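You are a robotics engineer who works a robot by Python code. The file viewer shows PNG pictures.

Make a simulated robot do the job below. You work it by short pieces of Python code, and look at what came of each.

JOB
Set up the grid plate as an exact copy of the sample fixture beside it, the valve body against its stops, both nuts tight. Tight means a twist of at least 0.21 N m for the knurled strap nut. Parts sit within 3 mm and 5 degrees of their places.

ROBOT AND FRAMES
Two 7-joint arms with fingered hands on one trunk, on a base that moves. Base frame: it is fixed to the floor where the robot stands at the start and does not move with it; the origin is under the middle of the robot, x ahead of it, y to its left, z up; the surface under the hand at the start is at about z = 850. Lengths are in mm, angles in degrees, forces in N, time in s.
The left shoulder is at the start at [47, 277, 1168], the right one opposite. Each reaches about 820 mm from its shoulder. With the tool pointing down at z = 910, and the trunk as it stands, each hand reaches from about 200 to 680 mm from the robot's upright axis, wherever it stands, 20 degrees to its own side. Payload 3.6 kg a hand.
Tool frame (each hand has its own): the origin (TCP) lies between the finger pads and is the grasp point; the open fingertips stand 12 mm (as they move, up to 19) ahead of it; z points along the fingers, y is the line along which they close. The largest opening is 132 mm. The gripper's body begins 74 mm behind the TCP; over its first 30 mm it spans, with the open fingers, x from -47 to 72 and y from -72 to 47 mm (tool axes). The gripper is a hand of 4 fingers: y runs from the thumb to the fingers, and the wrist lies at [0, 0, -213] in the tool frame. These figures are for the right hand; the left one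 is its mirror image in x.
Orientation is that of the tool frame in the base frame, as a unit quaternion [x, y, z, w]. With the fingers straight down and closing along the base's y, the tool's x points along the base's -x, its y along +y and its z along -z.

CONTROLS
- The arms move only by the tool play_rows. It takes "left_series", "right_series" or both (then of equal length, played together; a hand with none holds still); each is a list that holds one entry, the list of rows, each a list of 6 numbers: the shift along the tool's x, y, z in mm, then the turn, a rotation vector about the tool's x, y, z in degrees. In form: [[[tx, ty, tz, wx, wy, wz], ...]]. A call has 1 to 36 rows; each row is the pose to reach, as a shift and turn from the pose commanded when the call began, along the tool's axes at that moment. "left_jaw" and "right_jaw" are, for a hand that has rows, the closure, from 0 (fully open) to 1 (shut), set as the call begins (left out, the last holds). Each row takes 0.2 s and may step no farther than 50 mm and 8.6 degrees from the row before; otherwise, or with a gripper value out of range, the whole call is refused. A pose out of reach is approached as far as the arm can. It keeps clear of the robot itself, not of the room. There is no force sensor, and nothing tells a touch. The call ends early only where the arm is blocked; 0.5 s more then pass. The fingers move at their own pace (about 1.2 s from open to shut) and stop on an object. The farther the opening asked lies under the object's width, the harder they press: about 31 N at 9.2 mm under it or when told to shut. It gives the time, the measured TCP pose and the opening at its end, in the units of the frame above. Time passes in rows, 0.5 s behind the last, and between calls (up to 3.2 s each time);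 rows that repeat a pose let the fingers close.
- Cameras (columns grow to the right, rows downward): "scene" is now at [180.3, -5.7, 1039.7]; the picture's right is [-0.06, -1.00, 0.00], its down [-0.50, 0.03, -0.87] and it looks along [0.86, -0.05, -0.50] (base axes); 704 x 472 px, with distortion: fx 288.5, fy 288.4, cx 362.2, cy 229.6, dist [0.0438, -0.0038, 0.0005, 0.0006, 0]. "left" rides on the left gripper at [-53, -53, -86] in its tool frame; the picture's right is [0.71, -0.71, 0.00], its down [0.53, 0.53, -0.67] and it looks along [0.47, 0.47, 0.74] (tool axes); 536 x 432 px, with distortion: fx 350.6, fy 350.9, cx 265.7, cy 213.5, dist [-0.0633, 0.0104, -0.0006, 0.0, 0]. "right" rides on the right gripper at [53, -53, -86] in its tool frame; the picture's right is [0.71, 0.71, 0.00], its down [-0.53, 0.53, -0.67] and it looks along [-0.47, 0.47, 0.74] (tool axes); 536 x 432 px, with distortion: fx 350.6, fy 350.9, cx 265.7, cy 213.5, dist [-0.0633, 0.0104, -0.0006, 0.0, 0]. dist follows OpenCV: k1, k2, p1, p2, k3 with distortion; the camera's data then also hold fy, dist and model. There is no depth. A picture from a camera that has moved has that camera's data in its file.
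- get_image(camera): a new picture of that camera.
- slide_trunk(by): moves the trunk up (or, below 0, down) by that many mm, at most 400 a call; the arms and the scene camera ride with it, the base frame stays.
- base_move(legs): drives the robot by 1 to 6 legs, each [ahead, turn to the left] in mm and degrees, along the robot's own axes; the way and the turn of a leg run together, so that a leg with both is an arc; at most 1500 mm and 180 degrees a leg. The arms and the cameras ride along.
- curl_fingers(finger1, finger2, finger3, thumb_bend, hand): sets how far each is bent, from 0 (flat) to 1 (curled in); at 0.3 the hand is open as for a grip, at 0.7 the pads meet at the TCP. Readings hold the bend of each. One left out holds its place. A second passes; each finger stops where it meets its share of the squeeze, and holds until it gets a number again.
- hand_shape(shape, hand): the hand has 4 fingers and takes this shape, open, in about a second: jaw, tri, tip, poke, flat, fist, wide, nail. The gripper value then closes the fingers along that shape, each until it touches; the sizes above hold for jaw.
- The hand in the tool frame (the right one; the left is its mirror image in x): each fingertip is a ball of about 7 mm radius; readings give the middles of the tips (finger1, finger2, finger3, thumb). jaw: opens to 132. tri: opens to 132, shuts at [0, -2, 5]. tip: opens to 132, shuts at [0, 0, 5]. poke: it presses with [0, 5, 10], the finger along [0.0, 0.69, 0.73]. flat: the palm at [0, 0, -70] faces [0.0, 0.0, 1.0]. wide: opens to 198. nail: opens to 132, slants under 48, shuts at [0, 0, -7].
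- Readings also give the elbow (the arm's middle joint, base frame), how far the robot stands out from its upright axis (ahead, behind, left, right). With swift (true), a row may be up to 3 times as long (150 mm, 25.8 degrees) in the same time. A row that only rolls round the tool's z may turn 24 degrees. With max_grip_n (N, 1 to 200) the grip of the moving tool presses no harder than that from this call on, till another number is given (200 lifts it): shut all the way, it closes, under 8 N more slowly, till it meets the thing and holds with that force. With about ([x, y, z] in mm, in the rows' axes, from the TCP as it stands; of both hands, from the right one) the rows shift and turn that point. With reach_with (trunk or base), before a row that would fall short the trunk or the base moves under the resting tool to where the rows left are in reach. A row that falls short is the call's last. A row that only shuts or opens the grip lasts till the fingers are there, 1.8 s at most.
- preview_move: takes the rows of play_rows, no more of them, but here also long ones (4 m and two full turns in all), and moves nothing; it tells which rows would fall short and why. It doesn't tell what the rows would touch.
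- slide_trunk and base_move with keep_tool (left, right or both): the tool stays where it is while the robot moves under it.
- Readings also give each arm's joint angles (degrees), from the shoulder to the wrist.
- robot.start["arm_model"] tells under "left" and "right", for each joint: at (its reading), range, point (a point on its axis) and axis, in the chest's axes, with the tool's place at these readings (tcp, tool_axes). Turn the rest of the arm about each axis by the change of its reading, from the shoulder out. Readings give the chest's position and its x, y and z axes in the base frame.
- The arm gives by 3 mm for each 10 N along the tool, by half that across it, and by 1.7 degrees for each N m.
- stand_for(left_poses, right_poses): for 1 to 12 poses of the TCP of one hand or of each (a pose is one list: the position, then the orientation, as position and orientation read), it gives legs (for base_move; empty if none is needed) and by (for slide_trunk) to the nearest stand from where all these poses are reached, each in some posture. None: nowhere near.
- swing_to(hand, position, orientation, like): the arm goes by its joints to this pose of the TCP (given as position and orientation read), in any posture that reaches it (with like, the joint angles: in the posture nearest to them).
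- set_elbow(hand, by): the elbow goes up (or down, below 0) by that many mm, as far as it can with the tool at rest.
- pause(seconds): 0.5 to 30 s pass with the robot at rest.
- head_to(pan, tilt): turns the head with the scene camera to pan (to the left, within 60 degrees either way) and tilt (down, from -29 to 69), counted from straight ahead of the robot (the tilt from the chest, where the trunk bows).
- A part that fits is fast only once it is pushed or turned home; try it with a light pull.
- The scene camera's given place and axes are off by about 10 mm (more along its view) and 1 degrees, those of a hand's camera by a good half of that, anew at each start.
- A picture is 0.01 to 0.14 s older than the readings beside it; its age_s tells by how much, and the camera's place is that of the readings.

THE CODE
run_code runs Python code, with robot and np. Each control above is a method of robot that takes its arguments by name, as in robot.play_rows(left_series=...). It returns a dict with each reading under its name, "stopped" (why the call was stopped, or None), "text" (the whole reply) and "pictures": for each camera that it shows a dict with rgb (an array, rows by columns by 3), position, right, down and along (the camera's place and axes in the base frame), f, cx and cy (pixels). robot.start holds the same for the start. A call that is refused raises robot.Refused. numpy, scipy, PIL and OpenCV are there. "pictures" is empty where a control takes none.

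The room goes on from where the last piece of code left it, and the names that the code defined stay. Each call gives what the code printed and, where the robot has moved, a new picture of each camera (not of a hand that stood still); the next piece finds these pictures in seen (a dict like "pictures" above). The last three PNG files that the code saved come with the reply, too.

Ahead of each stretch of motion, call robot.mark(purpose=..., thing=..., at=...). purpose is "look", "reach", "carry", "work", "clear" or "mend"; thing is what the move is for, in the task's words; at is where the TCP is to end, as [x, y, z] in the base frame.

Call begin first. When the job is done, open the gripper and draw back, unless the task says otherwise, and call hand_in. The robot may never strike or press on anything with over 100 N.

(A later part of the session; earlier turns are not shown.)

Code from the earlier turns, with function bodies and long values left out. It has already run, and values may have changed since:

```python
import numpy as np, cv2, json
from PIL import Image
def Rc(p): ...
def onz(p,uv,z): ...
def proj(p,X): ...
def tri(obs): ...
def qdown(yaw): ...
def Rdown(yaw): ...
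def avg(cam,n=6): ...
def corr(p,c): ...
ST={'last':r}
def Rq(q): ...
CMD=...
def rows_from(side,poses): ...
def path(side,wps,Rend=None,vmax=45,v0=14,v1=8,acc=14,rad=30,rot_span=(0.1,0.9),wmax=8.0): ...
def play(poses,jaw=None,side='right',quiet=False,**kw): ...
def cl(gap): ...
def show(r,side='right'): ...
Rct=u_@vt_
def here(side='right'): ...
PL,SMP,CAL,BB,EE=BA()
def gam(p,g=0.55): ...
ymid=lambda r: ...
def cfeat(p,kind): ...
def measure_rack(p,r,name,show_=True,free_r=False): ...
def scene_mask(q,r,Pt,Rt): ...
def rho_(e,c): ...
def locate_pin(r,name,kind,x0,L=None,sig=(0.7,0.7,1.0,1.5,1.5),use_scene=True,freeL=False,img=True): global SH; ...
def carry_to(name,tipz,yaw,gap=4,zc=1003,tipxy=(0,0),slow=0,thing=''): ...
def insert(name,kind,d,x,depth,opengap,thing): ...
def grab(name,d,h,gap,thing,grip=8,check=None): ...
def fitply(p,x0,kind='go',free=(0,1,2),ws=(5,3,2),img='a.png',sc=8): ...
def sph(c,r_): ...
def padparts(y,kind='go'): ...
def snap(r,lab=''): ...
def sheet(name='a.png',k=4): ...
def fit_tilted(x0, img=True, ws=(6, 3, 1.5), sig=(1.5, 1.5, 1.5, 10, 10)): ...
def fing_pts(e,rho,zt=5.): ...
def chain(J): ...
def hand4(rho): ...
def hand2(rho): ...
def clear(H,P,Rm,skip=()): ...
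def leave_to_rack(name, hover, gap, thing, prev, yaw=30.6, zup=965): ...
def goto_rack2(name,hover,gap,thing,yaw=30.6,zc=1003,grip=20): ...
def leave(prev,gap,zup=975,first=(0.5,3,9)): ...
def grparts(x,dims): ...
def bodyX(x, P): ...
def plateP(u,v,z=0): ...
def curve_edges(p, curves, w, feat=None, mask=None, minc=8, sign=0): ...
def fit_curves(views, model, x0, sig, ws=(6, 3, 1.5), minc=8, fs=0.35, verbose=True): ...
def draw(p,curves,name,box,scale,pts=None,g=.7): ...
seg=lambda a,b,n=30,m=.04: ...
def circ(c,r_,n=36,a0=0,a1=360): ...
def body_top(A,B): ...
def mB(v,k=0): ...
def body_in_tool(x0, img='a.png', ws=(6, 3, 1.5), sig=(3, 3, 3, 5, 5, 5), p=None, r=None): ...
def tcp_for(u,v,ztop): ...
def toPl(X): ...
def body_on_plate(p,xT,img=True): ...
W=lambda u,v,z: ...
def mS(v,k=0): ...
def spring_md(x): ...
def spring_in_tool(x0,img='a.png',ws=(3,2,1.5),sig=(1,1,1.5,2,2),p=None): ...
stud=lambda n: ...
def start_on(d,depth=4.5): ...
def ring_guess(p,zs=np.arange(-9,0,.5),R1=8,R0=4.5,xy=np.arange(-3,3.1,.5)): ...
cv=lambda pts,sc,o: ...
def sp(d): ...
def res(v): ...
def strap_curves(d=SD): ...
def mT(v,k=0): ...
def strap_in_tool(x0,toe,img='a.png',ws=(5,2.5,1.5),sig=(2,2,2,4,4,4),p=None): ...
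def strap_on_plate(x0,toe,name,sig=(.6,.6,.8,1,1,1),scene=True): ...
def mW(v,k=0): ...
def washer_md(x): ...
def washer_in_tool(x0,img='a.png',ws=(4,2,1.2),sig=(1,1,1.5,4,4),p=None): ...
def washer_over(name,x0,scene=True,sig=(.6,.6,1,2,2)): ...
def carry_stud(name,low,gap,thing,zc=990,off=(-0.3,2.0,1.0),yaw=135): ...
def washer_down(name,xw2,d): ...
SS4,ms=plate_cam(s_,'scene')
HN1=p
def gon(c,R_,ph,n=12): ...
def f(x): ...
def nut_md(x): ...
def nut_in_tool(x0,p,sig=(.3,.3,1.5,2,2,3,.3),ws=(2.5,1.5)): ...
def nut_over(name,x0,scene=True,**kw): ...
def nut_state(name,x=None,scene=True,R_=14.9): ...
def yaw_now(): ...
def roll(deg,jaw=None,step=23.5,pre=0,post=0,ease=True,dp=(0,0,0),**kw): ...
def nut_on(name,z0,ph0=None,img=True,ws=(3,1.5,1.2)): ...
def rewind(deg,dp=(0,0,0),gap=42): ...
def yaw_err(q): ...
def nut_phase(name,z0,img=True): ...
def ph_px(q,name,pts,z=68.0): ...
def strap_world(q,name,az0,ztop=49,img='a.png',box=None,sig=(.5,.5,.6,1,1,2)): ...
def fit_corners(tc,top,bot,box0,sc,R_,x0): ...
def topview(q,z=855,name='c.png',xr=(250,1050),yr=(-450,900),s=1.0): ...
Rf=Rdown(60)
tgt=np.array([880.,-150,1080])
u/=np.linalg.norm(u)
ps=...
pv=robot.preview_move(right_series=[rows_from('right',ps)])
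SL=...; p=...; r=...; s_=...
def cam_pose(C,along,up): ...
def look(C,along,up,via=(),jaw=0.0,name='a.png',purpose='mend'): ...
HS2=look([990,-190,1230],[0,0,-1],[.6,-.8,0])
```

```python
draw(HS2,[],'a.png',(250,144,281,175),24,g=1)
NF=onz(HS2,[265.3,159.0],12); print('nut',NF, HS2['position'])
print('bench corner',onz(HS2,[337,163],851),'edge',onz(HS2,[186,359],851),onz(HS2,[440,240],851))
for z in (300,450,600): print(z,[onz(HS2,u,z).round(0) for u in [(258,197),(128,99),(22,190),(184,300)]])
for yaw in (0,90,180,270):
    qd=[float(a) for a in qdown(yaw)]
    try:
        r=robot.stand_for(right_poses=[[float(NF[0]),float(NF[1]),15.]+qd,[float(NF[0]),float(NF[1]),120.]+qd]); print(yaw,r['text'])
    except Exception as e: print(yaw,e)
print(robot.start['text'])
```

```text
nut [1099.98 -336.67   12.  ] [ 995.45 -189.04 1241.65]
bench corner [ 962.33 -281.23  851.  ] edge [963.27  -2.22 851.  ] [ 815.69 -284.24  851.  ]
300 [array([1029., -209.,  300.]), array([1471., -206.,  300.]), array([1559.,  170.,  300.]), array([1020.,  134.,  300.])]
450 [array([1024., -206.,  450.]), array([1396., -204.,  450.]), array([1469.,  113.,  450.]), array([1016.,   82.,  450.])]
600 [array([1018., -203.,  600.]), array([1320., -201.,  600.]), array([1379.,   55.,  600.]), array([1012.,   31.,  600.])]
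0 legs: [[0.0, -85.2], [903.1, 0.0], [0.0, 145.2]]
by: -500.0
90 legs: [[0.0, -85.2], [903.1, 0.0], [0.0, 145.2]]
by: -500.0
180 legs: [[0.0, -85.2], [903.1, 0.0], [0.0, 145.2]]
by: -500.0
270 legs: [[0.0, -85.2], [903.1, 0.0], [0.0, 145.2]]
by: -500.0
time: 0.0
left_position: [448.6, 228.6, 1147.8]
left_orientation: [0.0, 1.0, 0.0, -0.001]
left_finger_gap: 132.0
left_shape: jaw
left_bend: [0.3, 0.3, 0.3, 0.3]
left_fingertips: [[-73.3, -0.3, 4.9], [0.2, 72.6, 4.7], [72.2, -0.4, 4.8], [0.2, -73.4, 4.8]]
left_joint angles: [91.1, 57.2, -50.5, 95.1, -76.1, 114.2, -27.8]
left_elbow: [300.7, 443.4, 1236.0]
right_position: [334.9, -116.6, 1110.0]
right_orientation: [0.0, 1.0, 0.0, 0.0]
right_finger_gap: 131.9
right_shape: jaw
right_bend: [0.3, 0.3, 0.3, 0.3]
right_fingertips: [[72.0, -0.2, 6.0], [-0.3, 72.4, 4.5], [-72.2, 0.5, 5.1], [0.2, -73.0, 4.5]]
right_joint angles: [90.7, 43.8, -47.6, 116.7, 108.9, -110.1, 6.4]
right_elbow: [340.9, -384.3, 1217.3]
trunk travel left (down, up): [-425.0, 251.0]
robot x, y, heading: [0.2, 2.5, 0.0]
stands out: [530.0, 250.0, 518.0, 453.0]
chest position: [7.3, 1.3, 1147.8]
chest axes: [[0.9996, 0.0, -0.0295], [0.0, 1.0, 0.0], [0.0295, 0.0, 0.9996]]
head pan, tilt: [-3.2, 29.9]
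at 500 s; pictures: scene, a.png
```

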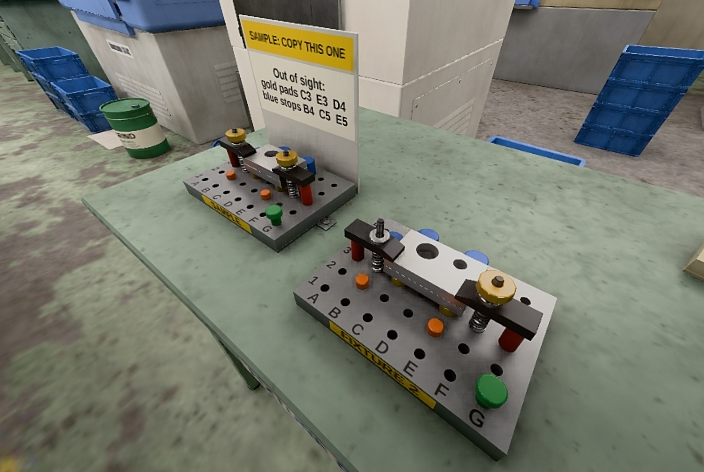

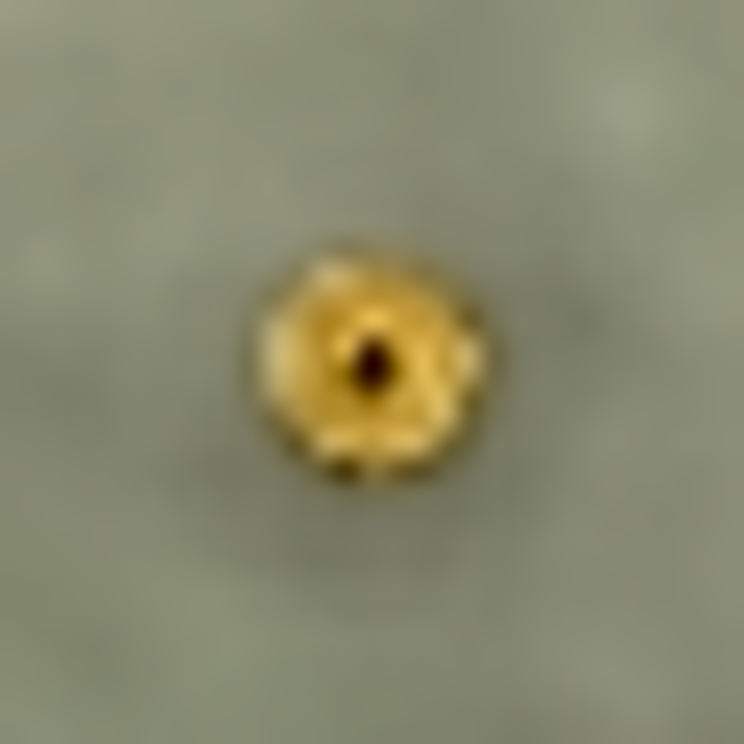

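```python
def floorview(qs,name,z=0,xr=(-900,2300),yr=(-2000,1000),s=.4):
    ims=[]
    for q in qs:
        topview(q,z,'t.png',xr,yr,s); ims.append(np.array(Image.open('t.png')))
    import os; os.remove('t.png')
    Image.fromarray(np.hstack(ims)).save(name)
def topview(q,z=855,name='c.png',xr=(250,1050),yr=(-450,900),s=1.0,step=None):
    step=step or (100 if s>=.8 else 250)
    X,Y=np.meshgrid(np.arange(xr[1],xr[0],-1/s),np.arange(yr[1],yr[0],-1/s),indexing='ij'); P=np.c_[X.ravel(),Y.ravel(),np.full(X.size,z)]
    Xc=(P-q['position'])@Rc(q); ok=(Xc[:,2]>20)&(np.abs(Xc[:,:2]).max(1)<1.5*Xc[:,2]); U=np.full((len(P),2),-9.); U[ok]=proj(q,P[ok])
    im=cv2.remap(gam(q,.8)['rgb'],U[:,0].reshape(X.shape).astype(np.float32),U[:,1].reshape(X.shape).astype(np.float32),cv2.INTER_CUBIC).copy()
    for x in range(int(np.ceil(xr[0]/step)*step),xr[1],step): 
        v=int((xr[1]-x)*s); cv2.putText(im,str(x),(0,v),0,.45,(255,0,0)); im[v-1,::6]=(255,0,0)
    for y in range(int(np.ceil(yr[0]/step)*step),yr[1],step): 
        u=int((yr[1]-y)*s); cv2.putText(im,str(y),(u,12),0,.4,(255,0,0)); im[::6,u-1]=(255,0,0)
    Image.fromarray(im).save(name)
floorview([HS2],'a.png',xr=(0,2200),yr=(-1500,600),s=.5)
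floorview([SS4],'b.png',xr=(0,3000),yr=(-2500,600),s=.35)
st=robot.start['pictures']
Image.fromarray(np.vstack([cv2.resize(st['scene']['rgb'],(1072,718)),np.hstack([st['left']['rgb'],st['right']['rgb']])])).save('c.png')
print(onz(SS4,[682,217],0))
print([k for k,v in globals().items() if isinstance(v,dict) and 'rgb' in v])
```

```text
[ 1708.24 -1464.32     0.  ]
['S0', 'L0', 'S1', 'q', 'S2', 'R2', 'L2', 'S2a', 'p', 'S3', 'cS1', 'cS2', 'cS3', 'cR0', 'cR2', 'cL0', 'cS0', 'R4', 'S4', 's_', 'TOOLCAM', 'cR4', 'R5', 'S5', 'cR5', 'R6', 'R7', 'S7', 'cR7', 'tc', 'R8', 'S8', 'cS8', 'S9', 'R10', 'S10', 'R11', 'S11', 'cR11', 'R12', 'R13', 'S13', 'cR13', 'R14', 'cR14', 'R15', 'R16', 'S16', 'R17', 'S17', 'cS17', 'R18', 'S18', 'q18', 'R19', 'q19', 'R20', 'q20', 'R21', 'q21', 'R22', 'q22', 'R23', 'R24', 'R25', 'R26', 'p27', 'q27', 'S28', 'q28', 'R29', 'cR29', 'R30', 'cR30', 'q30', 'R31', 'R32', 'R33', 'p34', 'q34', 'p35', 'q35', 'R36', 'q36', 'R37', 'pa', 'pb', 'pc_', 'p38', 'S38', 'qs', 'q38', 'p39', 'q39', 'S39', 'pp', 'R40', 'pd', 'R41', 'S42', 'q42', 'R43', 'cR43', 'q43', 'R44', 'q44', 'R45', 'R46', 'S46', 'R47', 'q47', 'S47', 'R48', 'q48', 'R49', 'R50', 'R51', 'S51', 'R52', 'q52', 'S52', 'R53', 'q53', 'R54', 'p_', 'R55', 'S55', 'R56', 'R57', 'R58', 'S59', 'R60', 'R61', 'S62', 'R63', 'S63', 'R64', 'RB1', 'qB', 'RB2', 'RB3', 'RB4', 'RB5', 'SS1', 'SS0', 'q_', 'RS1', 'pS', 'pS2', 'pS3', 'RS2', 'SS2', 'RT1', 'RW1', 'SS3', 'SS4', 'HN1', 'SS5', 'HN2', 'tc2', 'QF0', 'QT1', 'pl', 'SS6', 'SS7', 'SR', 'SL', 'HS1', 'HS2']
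at 500 s; pictures: a.png, b.png, c.png
```

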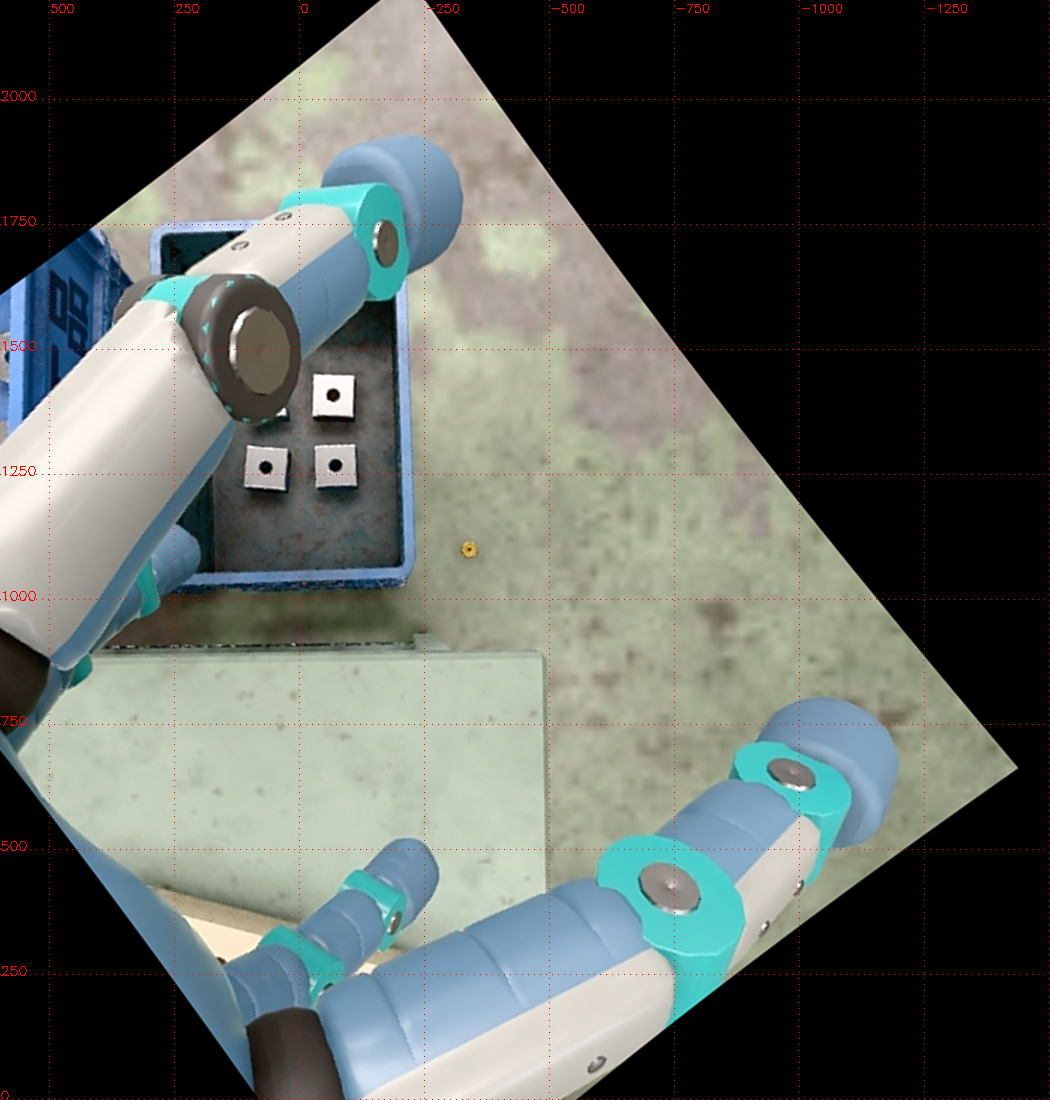

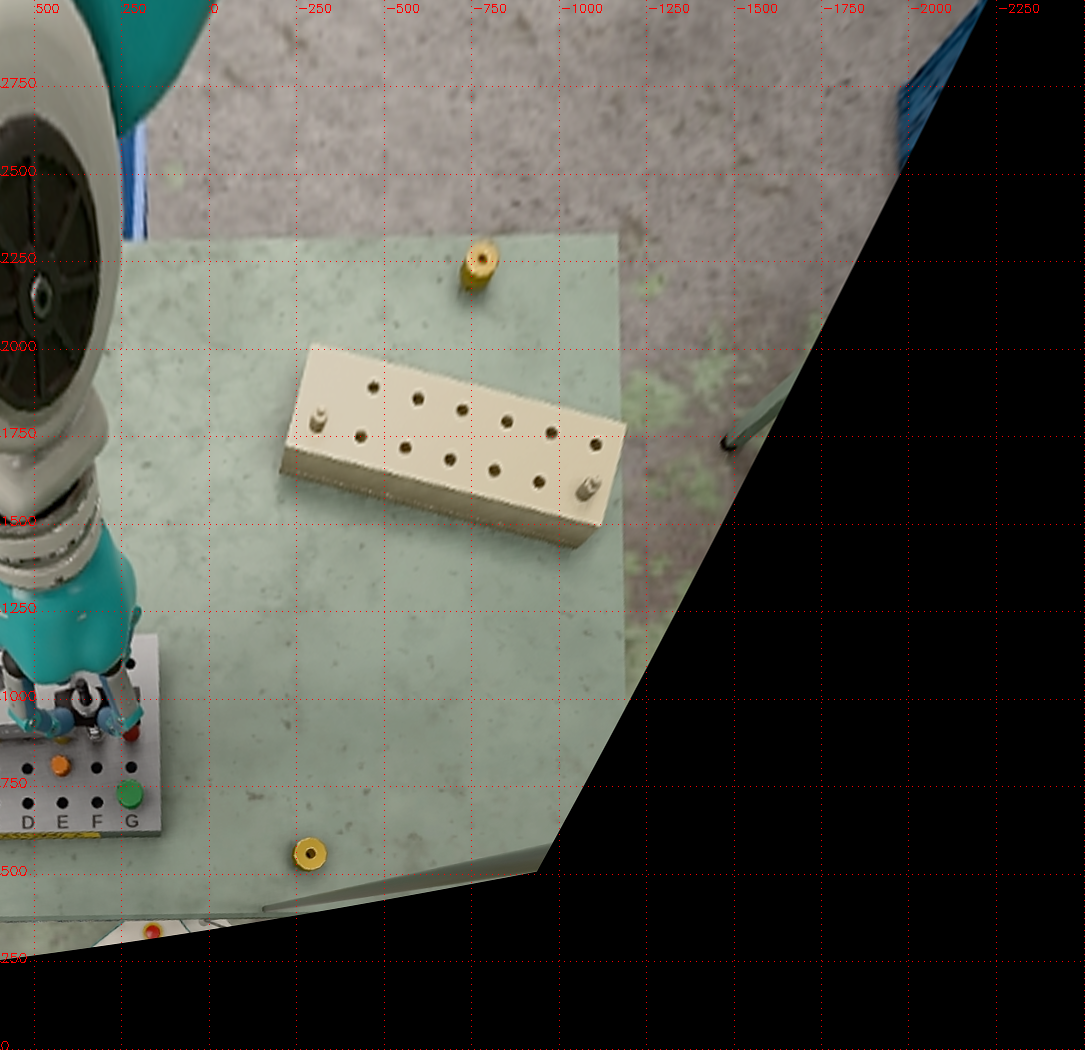

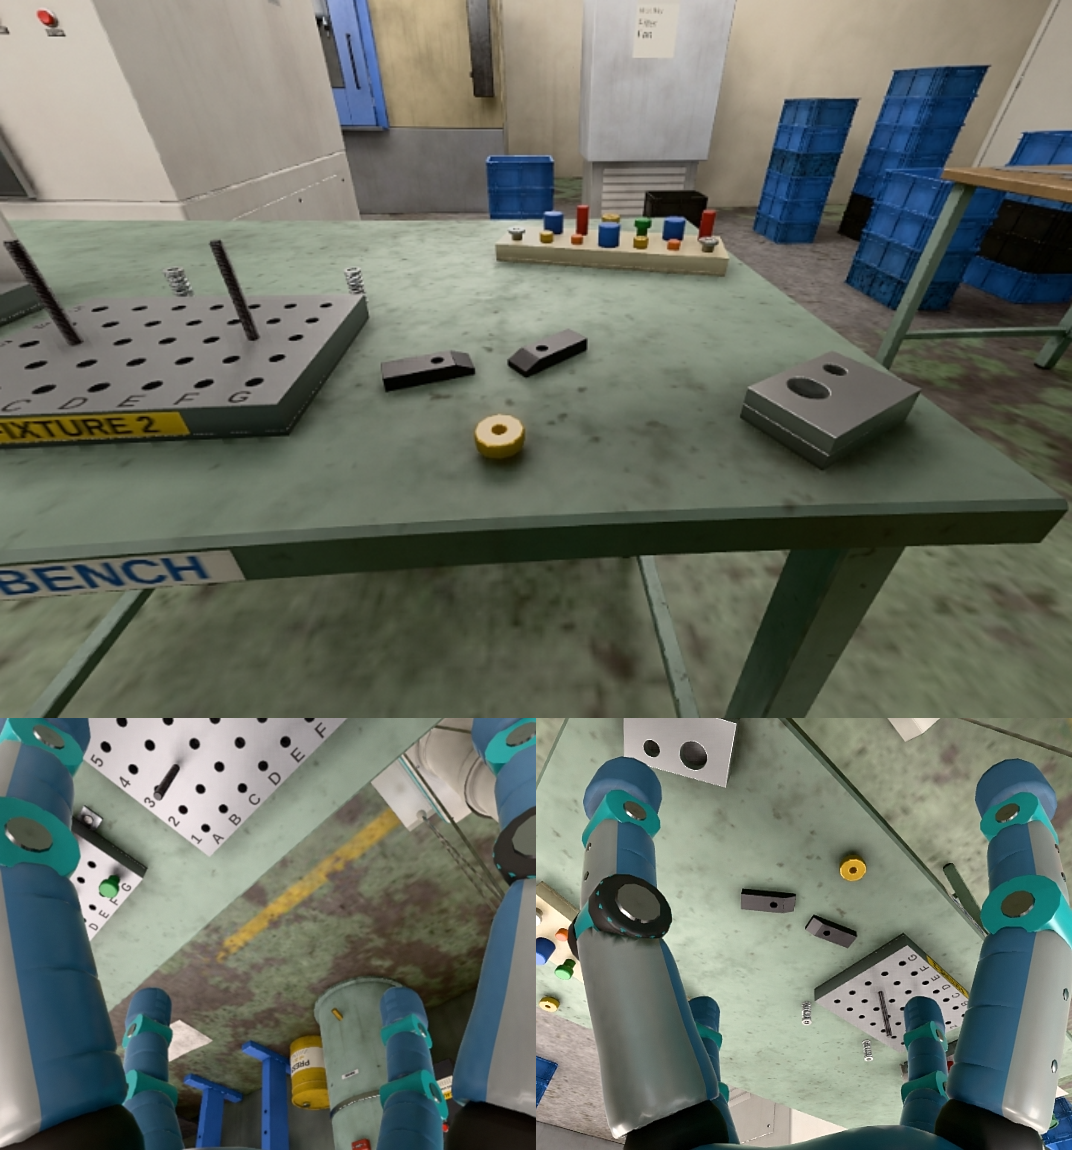

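```python
import time
bx,by,bh=160.7,90.2,np.radians(37.8); fw=np.array([np.cos(bh),np.sin(bh)]); lf=np.array([-fw[1],fw[0]])
t0=time.time()
for F in (100,200,300,350,400,450,500,550):
    row=[]
    for L in (0,-100,-200,-280,-360,-440):
        X=np.array([bx,by])+F*fw+L*lf; qd=[float(a) for a in qdown(37.8+45)]
        try:
            r=robot.stand_for(right_poses=[[float(X[0]),float(X[1]),10.]+qd])
            row.append('%6s'%(r.get('by') if not r.get('legs') else 'x'))
        except Exception as e: row.append('  err')
    print(F,row,round(time.time()-t0))
print(onz(SL,[357,31],1100),onz(SL,[357,31],1060))
```

```text
100 ['     x', '     x', '     x', '-500.0', '-500.0', '-500.0'] 2
200 ['     x', '     x', '     x', '-500.0', '-500.0', '  None'] 5
300 ['     x', '     x', '     x', '-500.0', '  None', '  None'] 7
350 ['     x', '     x', '  None', '  None', '  None', '  None'] 10
400 ['     x', '  None', '  None', '  None', '  None', '  None'] 12
450 ['     x', '  None', '  None', '  None', '  None', '  None'] 14
500 ['  None', '  None', '  None', '  None', '  None', '  None'] 17
550 ['  None', '  None', '  None', '  None', '  None', '  None'] 19
[ 509.6   366.86 1100.  ] [ 722.81  542.38 1060.  ]
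at 500 s; pictures: scene
```

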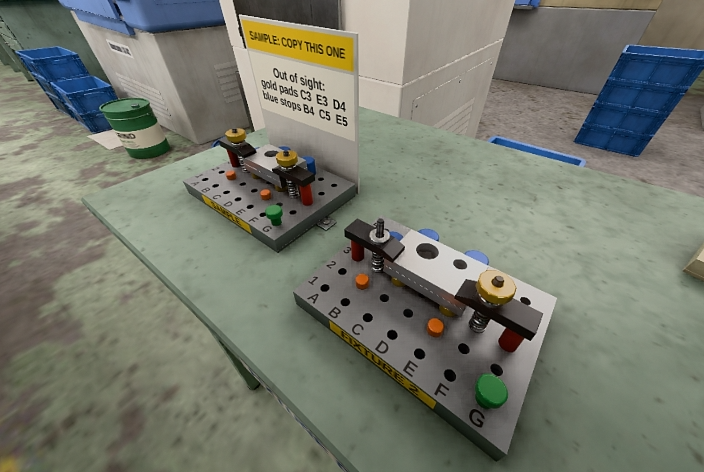

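```python
tgt=np.array([674.,-81,1030]); ps=path('right',[tgt],Rdown(22.8),rot_span=(0.02,.98),v0=10,v1=8,acc=14,vmax=46)
pv=robot.preview_move(right_series=[rows_from('right',ps)]); print(pv['text'][:300]); print(len(ps))
if 'every row' in pv['text']:
    robot.mark(purpose="mend",thing="knurled strap nut",at=tgt.tolist()); r=play(ps,cl(60)); show(r); print(r['text'].split('right_elbow')[1][:330])
    p,_=avg('right',3); Image.fromarray(cv2.resize(gam(p,.7)['rgb'],None,fx=2,fy=2,interpolation=cv2.INTER_CUBIC)).save('a.png')
# what was seen behind / right of the robot earlier
floorview([corr(HN1,CAL['right'])],'b.png',xr=(-1500,800),yr=(-2000,500),s=.4)
```

```text
every row is in reach
right fingertips at the last pose, as now bent (base frame): [[605.0, -109.0, 1026.0], [644.0, -14.0, 1025.0], [739.0, -53.0, 1025.0], [700.0, -148.0, 1024.0]]
11
t502.9 n11 stop=None pos[ 670.2  -81.7 1030.6] err[-3.8 -0.7  0.6] rot[ 0.07  0.25 -0.07] gap60.3
[[36.6, -0.5, 4.9], [-0.1, 37.0, 4.7], [-36.4, 0.9, 5.1], [0.0, -37.0, 4.8]] [0.52, 0.52, 0.52, 0.52] [64.0, 107.5, -82.6, 129.4, 92.4, -64.8, -39.0]
: [569.7, -326.3, 1367.5]
right joints allow a turn about the tool's z of: [210.0, -130.0]
trunk travel left (down, up): [-546.0, 130.0]
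robot x, y, heading: [160.7, 90.2, 37.8]
stands out: [530.0, 256.0, 522.0, 654.0]
chest position: [163.4, 91.8, 1270.4]
chest axes: [[0.7876, 0.6162, -0.0051], [-0.6162, 0.7876, 0.0], [0.004, 0
at 503 s; pictures: scene, right, a.png, b.png
```

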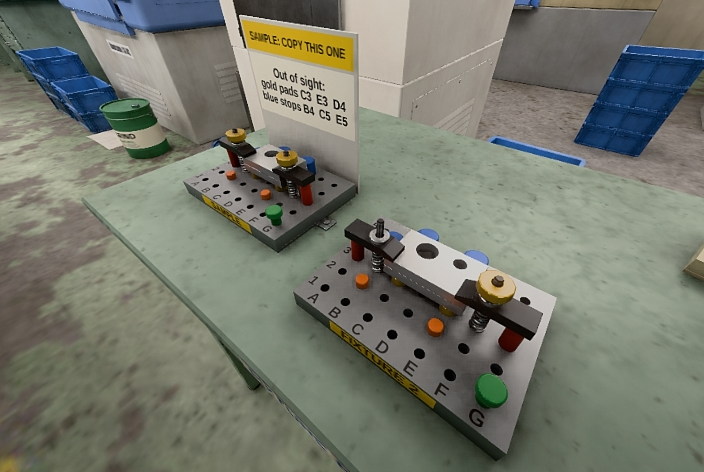

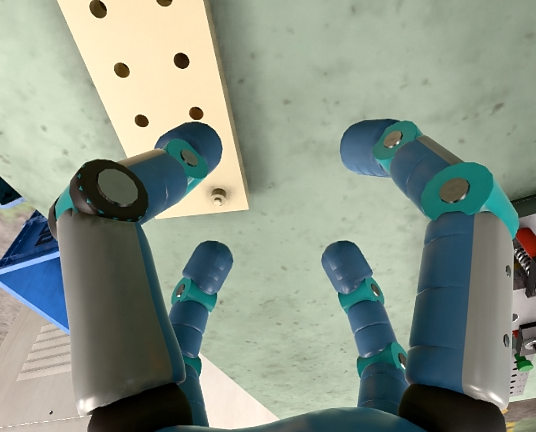

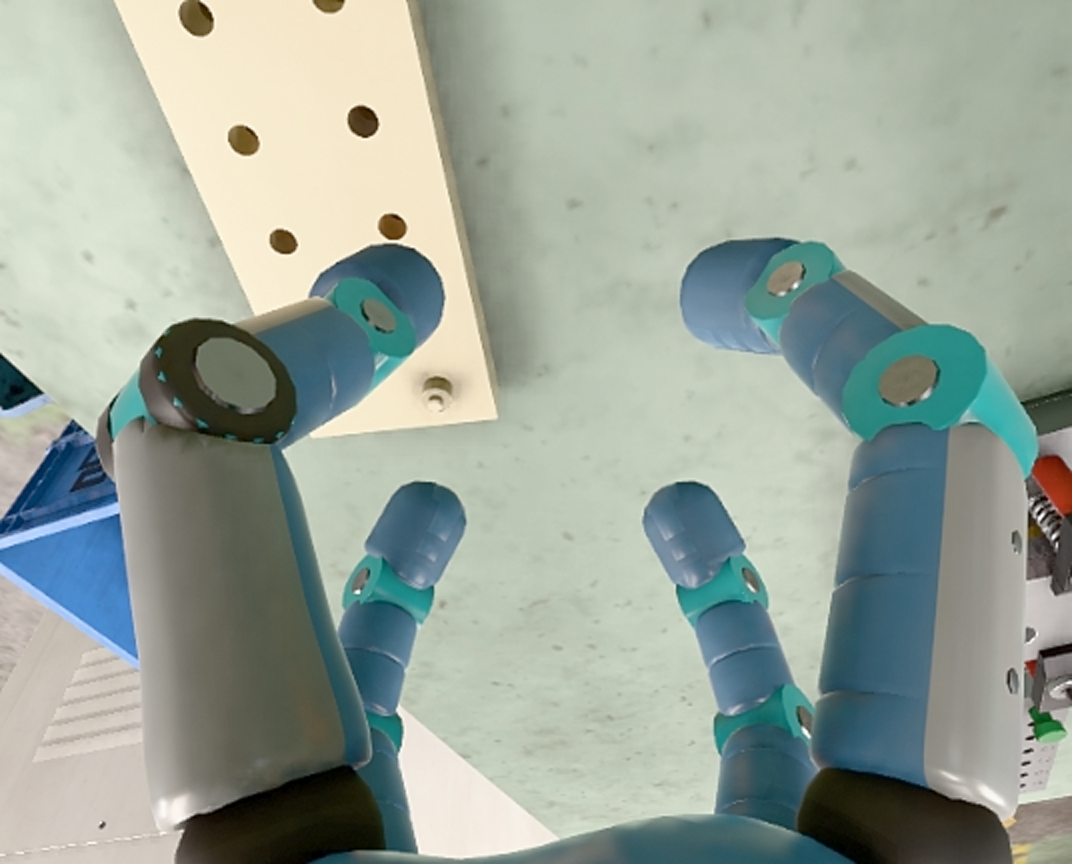

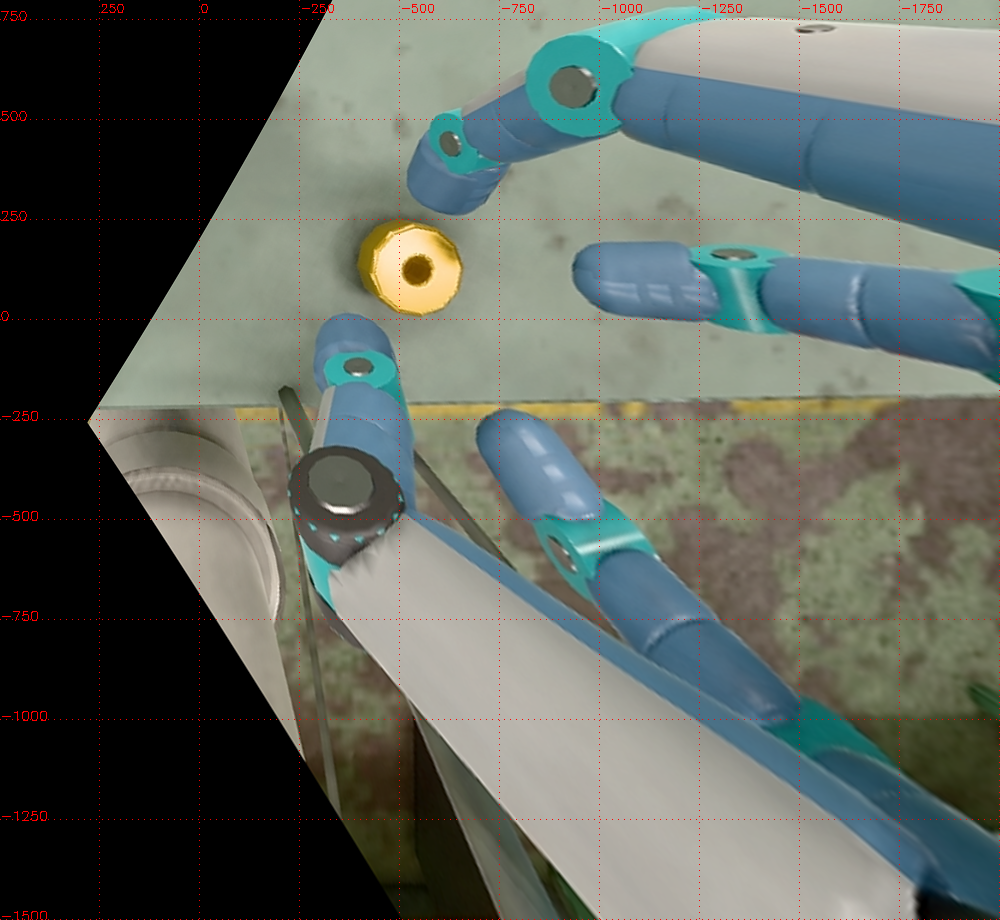

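```python
pl,_=avg('left',3); ql=corr(pl,CAL['left']) if 'left' in CAL else pl
for n,u in dict(compfoot=(893,567),tankfoot=(535,550),wall=(740,692),basecorner=(962,241)).items(): print(n,onz(ql,np.array(u)/2.4,0))
for z in (100,200,300):
    X=onz(ql,np.array((962,241))/2.4,z); d=X[:2]-[bx,by]; print(z,d@fw,d@lf)
floorview([ql],'a.png',xr=(-1600,800),yr=(-1200,1500),s=.4)
```

```text
compfoot [-991.03  131.53    0.  ]
tankfoot [-840.48  933.64    0.  ]
wall [-1424.28   497.69     0.  ]
basecorner [-211.83   77.56    0.  ]
100 -242.37420434378586 216.39755713486832
200 -182.64879623446706 214.45857115158947
300 -122.92338812514804 212.5195851683106
at 503 s; pictures: a.png
```

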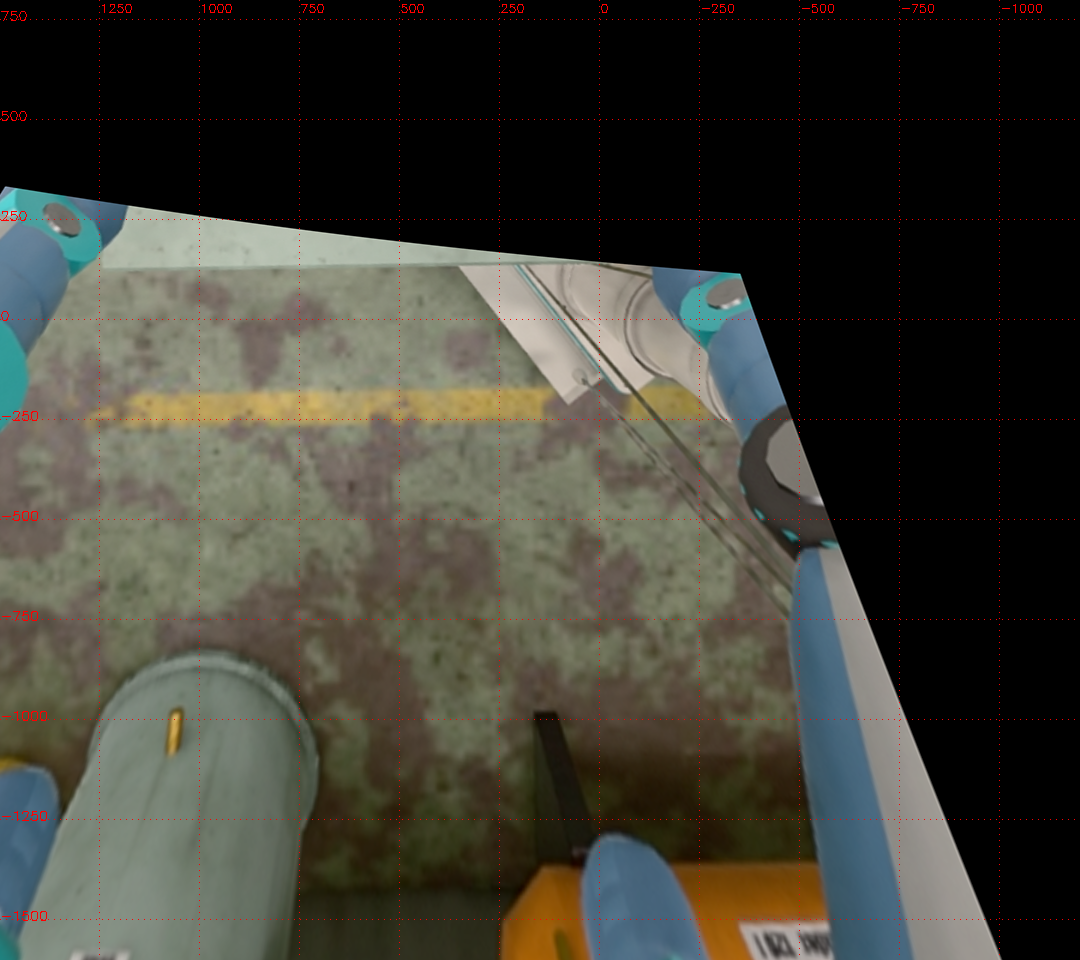

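```python
def sync():
    r=ST['last']; CMD['right']=[np.array(r['right_position'],float),Rq(r['right_orientation'])]; CMD['left']=[np.array(r['left_position'],float),Rq(r['left_orientation'])]
robot.mark(purpose="mend",thing="knurled strap nut",at=[-480.,-220.,1030.])
r=robot.base_move(legs=[[-130,0],[-140,-123]]); ST['last']=r; sync(); print(r['stopped'],r['robot x, y, heading'],r['right_position'],r['left_position'])
s_,_=avg('scene',3); SD1=corr(s_,CAL['scene']); floorview([SD1],'a.png',xr=(-1200,2200),yr=(-2800,200),s=.3)
Image.fromarray(cv2.resize(gam(s_,.8)['rgb'],None,fx=2,fy=2,interpolation=cv2.INTER_CUBIC)).save('b.png')
```

```text
None [25.0, 60.5, -83.8] [-391.3, -286.7, 1031.4] [308.0, -366.6, 1259.6]
at 510 s; pictures: scene, right, left, a.png, b.png
```

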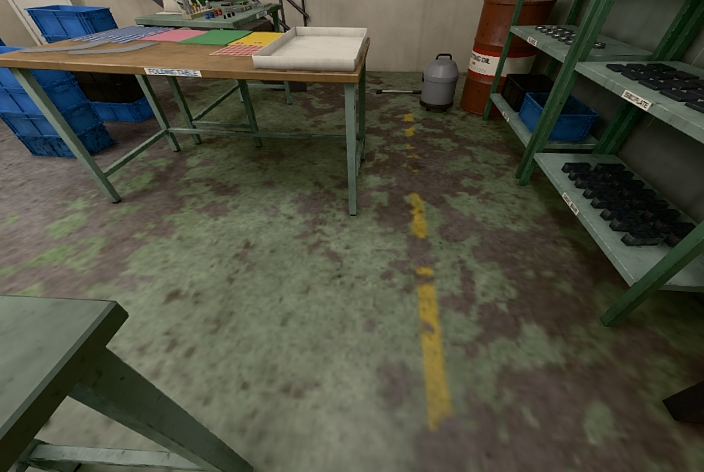

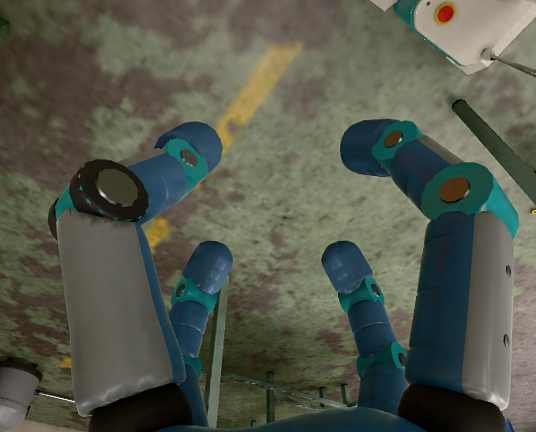

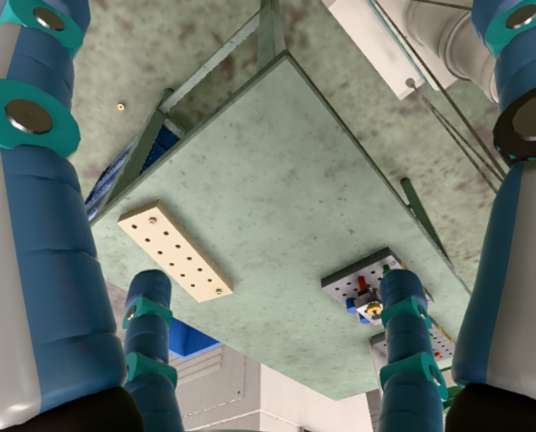

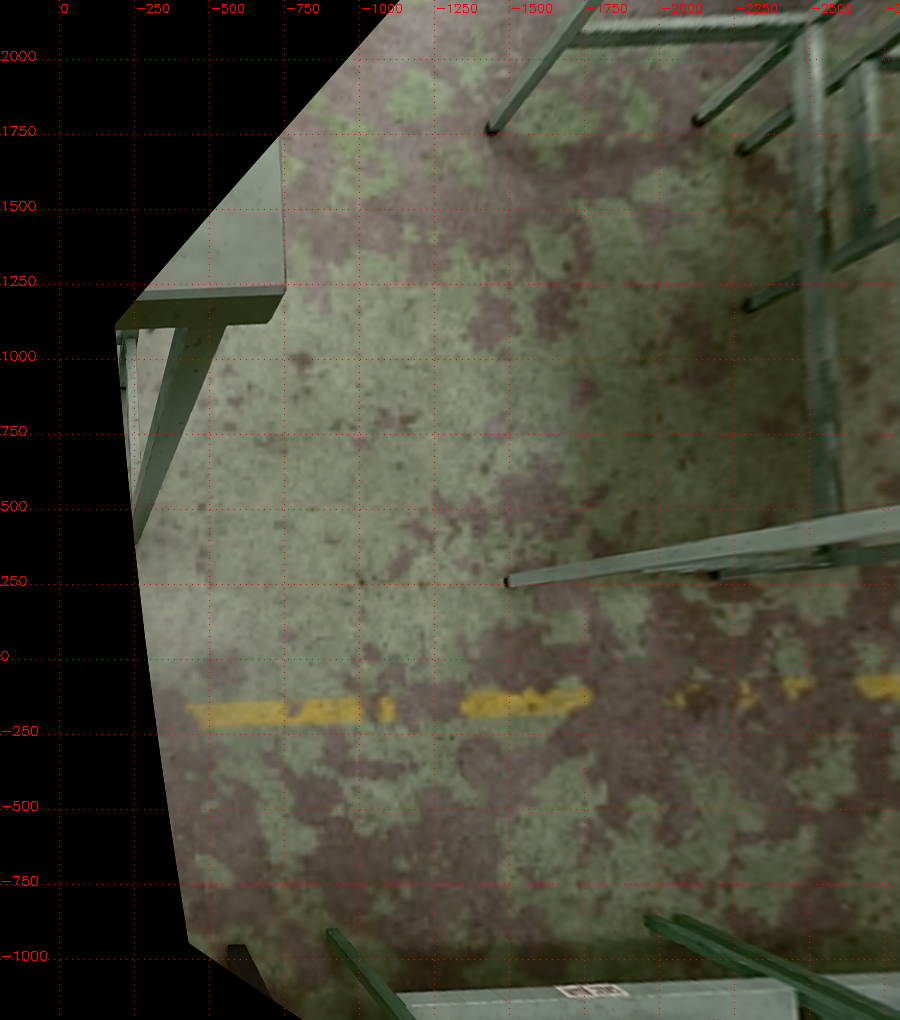

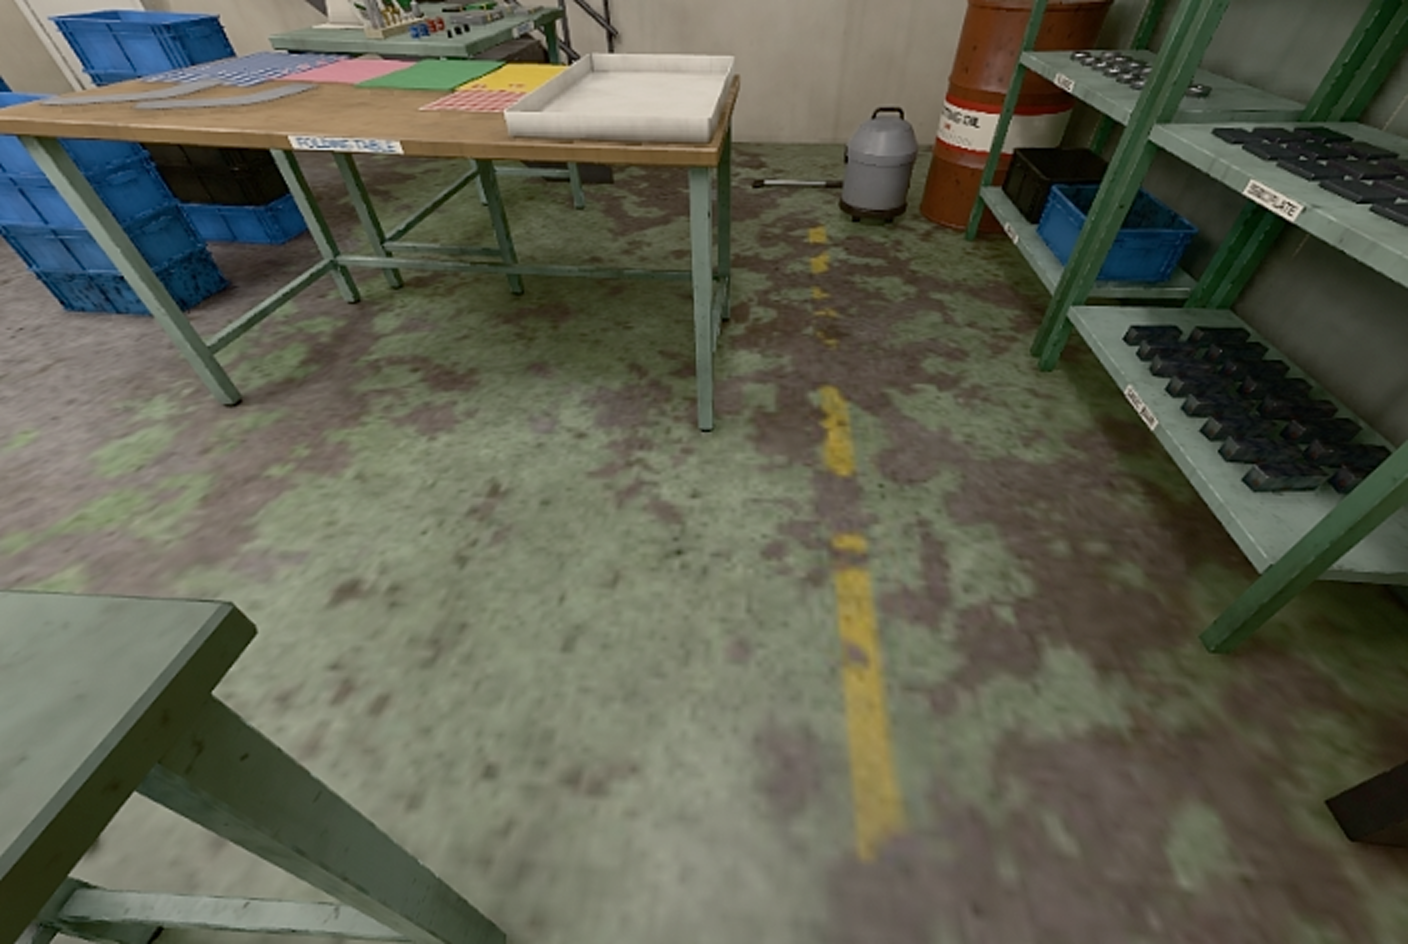

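```python
pl,_=avg('left',5); QL1=corr(pl,CAL['left'])
print('near corner',onz(QL1,[287,52],851),'far corner',onz(QL1,[90,222],851),'nut',onz(QL1,[120.5,106.5],10), 'plate G1 corner',onz(QL1,[388,247],875.2),plateP(-80,-100,0))
print('scene corner',onz(SD1,[115,301],851))
print('legs',onz(QL1,[166,92],0),onz(QL1,[404,180],0))
draw(QL1,[],'a.png',(105,91,136,122),24,g=1)
print(ST['last']['text'])
```

```text
near corner [ 338.19 -285.37  851.  ] far corner [ 826.55 -270.34  851.  ] nut [1111.43 -306.21   10.  ] plate G1 corner [394.07 129.41 875.2 ] [410.87 159.41 875.16]
scene corner [ 343.88 -277.99  851.  ]
legs [ 925.08 -227.62    0.  ] [363.74 767.36   0.  ]
time: 510.1
left_position: [308.0, -366.6, 1259.6]
left_orientation: [0.666, 0.746, -0.001, -0.001]
left_finger_gap: 132.0
left_shape: jaw
left_bend: [0.3, 0.3, 0.3, 0.3]
left_fingertips: [[-73.3, -0.3, 4.9], [0.2, 72.6, 4.7], [72.2, -0.4, 4.8], [0.2, -73.4, 4.8]]
left_joint angles: [86.8, 56.2, -47.9, 94.8, -78.6, 115.1, -28.6]
left_elbow: [500.0, -191.3, 1343.9]
right_position: [-391.3, -286.7, 1031.4]
right_orientation: [0.76, 0.65, 0.002, -0.001]
right_finger_gap: 60.4
right_shape: jaw
right_bend: [0.52, 0.52, 0.52, 0.52]
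right_fingertips: [[36.6, -0.5, 4.9], [-0.1, 37.0, 4.7], [-36.4, 0.9, 5.1], [0.0, -37.0, 4.8]]
right_joint angles: [63.8, 107.5, -82.4, 129.1, 92.6, -64.6, -39.6]
right_elbow: [-547.0, -67.7, 1366.1]
trunk travel left (down, up): [-548.0, 128.0]
robot x, y, heading: [25.0, 60.5, -83.8]
stands out: [532.0, 259.0, 522.0, 654.0]
chest position: [26.3, 53.5, 1271.3]
chest axes: [[0.1082, -0.9941, -0.007], [0.9941, 0.1082, -0.0004], [0.0012, -0.0069, 1.0]]
head pan, tilt: [0.1, 42.1]
cut short: leg 2
at 510 s; pictures: a.png
```

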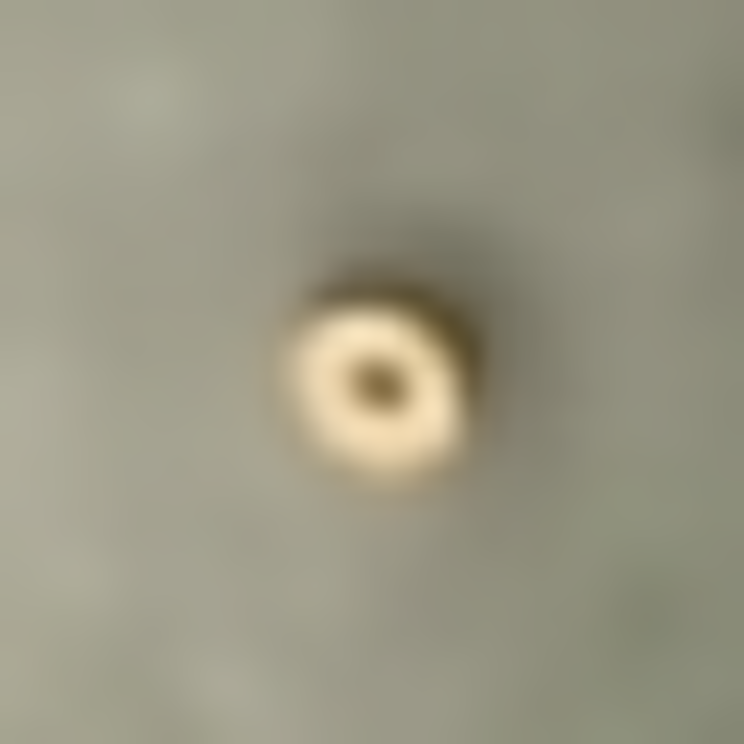

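```python
def sim(x,y,h,legs):
    out=[]
    for a,t in legs:
        for k in range(50):
            hh=np.radians(h+t*(k+.5)/50); x+=a/50*np.cos(hh); y+=a/50*np.sin(hh); out.append((x,y,np.degrees(hh)))
        h+=t
    return np.array(out),(round(x),round(y),round(h,1))
def base_clear(tr,pt):
    d=np.array(pt)-tr[:,:2]; c,s=np.cos(np.radians(tr[:,2])),np.sin(np.radians(tr[:,2])); f=np.abs(d[:,0]*c+d[:,1]*s)-255; l=np.abs(-d[:,0]*s+d[:,1]*c)-220
    return np.hypot(np.maximum(f,0),np.maximum(l,0)).min().round()
legs=[[260,-14],[230,0],[700,97.8],[480,0]]
tr,e=sim(25,60.5,-83.8,legs); print(e,base_clear(tr,(360,-255)),base_clear(tr,(335,-283)),base_clear(tr,(260,-1480)),base_clear(tr,(945,-255)))
robot.mark(purpose="mend",thing="knurled strap nut",at=[e[0]+300.,e[1]-450.,1030.])
r=robot.base_move(legs=legs); ST['last']=r; sync(); print(r['stopped'],r['robot x, y, heading'],r['text'][-60:])
```

```text
(876, -892, 0.0) 98.0 77.0 325.0 417.0
None [873.9, -925.6, 0.3]  -0.0001, 1.0]]
head pan, tilt: [0.1, 42.1]
cut short: leg 3
at 521 s; pictures: scene, right, left
```

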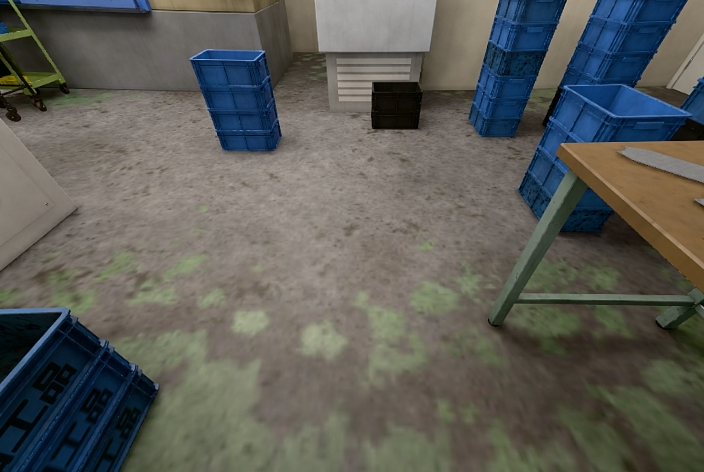

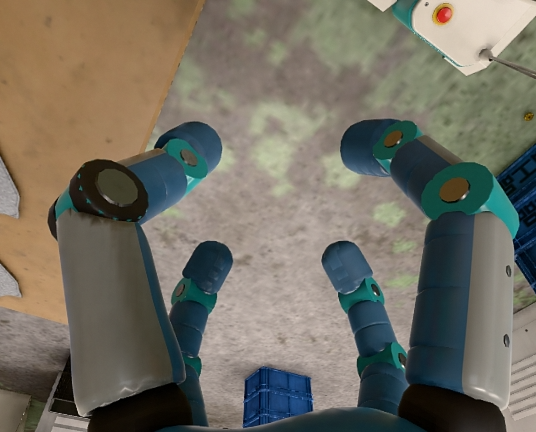

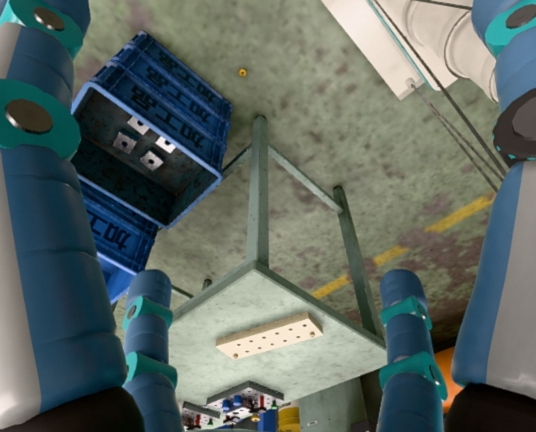

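```python
pl,_=avg('left',5); QL2=corr(pl,CAL['left']); pr,_=avg('right',5); QR2=corr(pr,CAL['right']); s_,_=avg('scene',3); SD2=corr(s_,CAL['scene'])
print('nut',onz(QL2,[242.3,72.3],10),onz(QR2,[529,116.5],10),NF)
print('leg',onz(QL2,[260,117],0),'corner',onz(QL2,[257,262],851),'crate foot',onz(QL2,[231,104],0),onz(QL2,[141,31],0),onz(SD2,[158,386],0))
print('crate top',tri([(QL2,[222,177]),(HS2,[258,197])]),tri([(QL2,[88,81]),(SD2,[68,309])]))
draw(QL2,[],'a.png',(227,57,258,88),24,g=1)
print(ST['last']['text'])
```

```text
nut [1096.83 -337.9    10.  ] [1097.38 -334.38   10.  ] [1099.98 -336.67   12.  ]
leg [ 917.13 -251.9     0.  ] corner [ 975.33 -313.81  851.  ] crate foot [1039.59 -209.09    0.  ] [1452.05 -188.21    0.  ] [1452.27 -186.19    0.  ]
crate top (array([1023.42, -204.73,  481.86]), [0.9, 0.9]) (array([1453.87, -199.01,  498.29]), [0.9, 0.9])
time: 520.6
left_position: [1324.3, -687.2, 1260.5]
left_orientation: [-0.004, 1.0, -0.004, 0.0]
left_finger_gap: 132.0
left_shape: jaw
left_bend: [0.3, 0.3, 0.3, 0.3]
left_fingertips: [[-73.3, -0.3, 4.9], [0.2, 72.6, 4.7], [72.2, -0.4, 4.8], [0.2, -73.4, 4.8]]
left_joint angles: [86.7, 56.2, -47.9, 94.7, -78.6, 115.1, -29.0]
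left_elbow: [1173.6, -474.4, 1344.5]
right_position: [1173.0, -1373.7, 1030.2]
right_orientation: [0.129, 0.992, 0.001, -0.002]
right_finger_gap: 60.6
right_shape: jaw
right_bend: [0.52, 0.52, 0.52, 0.51]
right_fingertips: [[36.6, -0.5, 4.9], [-0.1, 37.0, 4.7], [-36.4, 0.9, 5.1], [0.0, -37.0, 4.8]]
right_joint angles: [63.7, 107.4, -82.3, 129.2, 92.6, -64.8, -39.4]
right_elbow: [942.9, -1506.1, 1363.3]
trunk travel left (down, up): [-548.0, 128.0]
robot x, y, heading: [873.9, -925.6, 0.3]
stands out: [530.0, 261.0, 522.0, 654.0]
chest position: [876.8, -923.5, 1270.7]
chest axes: [[1.0, 0.0045, -0.0048], [-0.0045, 1.0, 0.0001], [0.0048, -0.0001, 1.0]]
head pan, tilt: [0.1, 42.1]
cut short: leg 3
at 521 s; pictures: a.png
```

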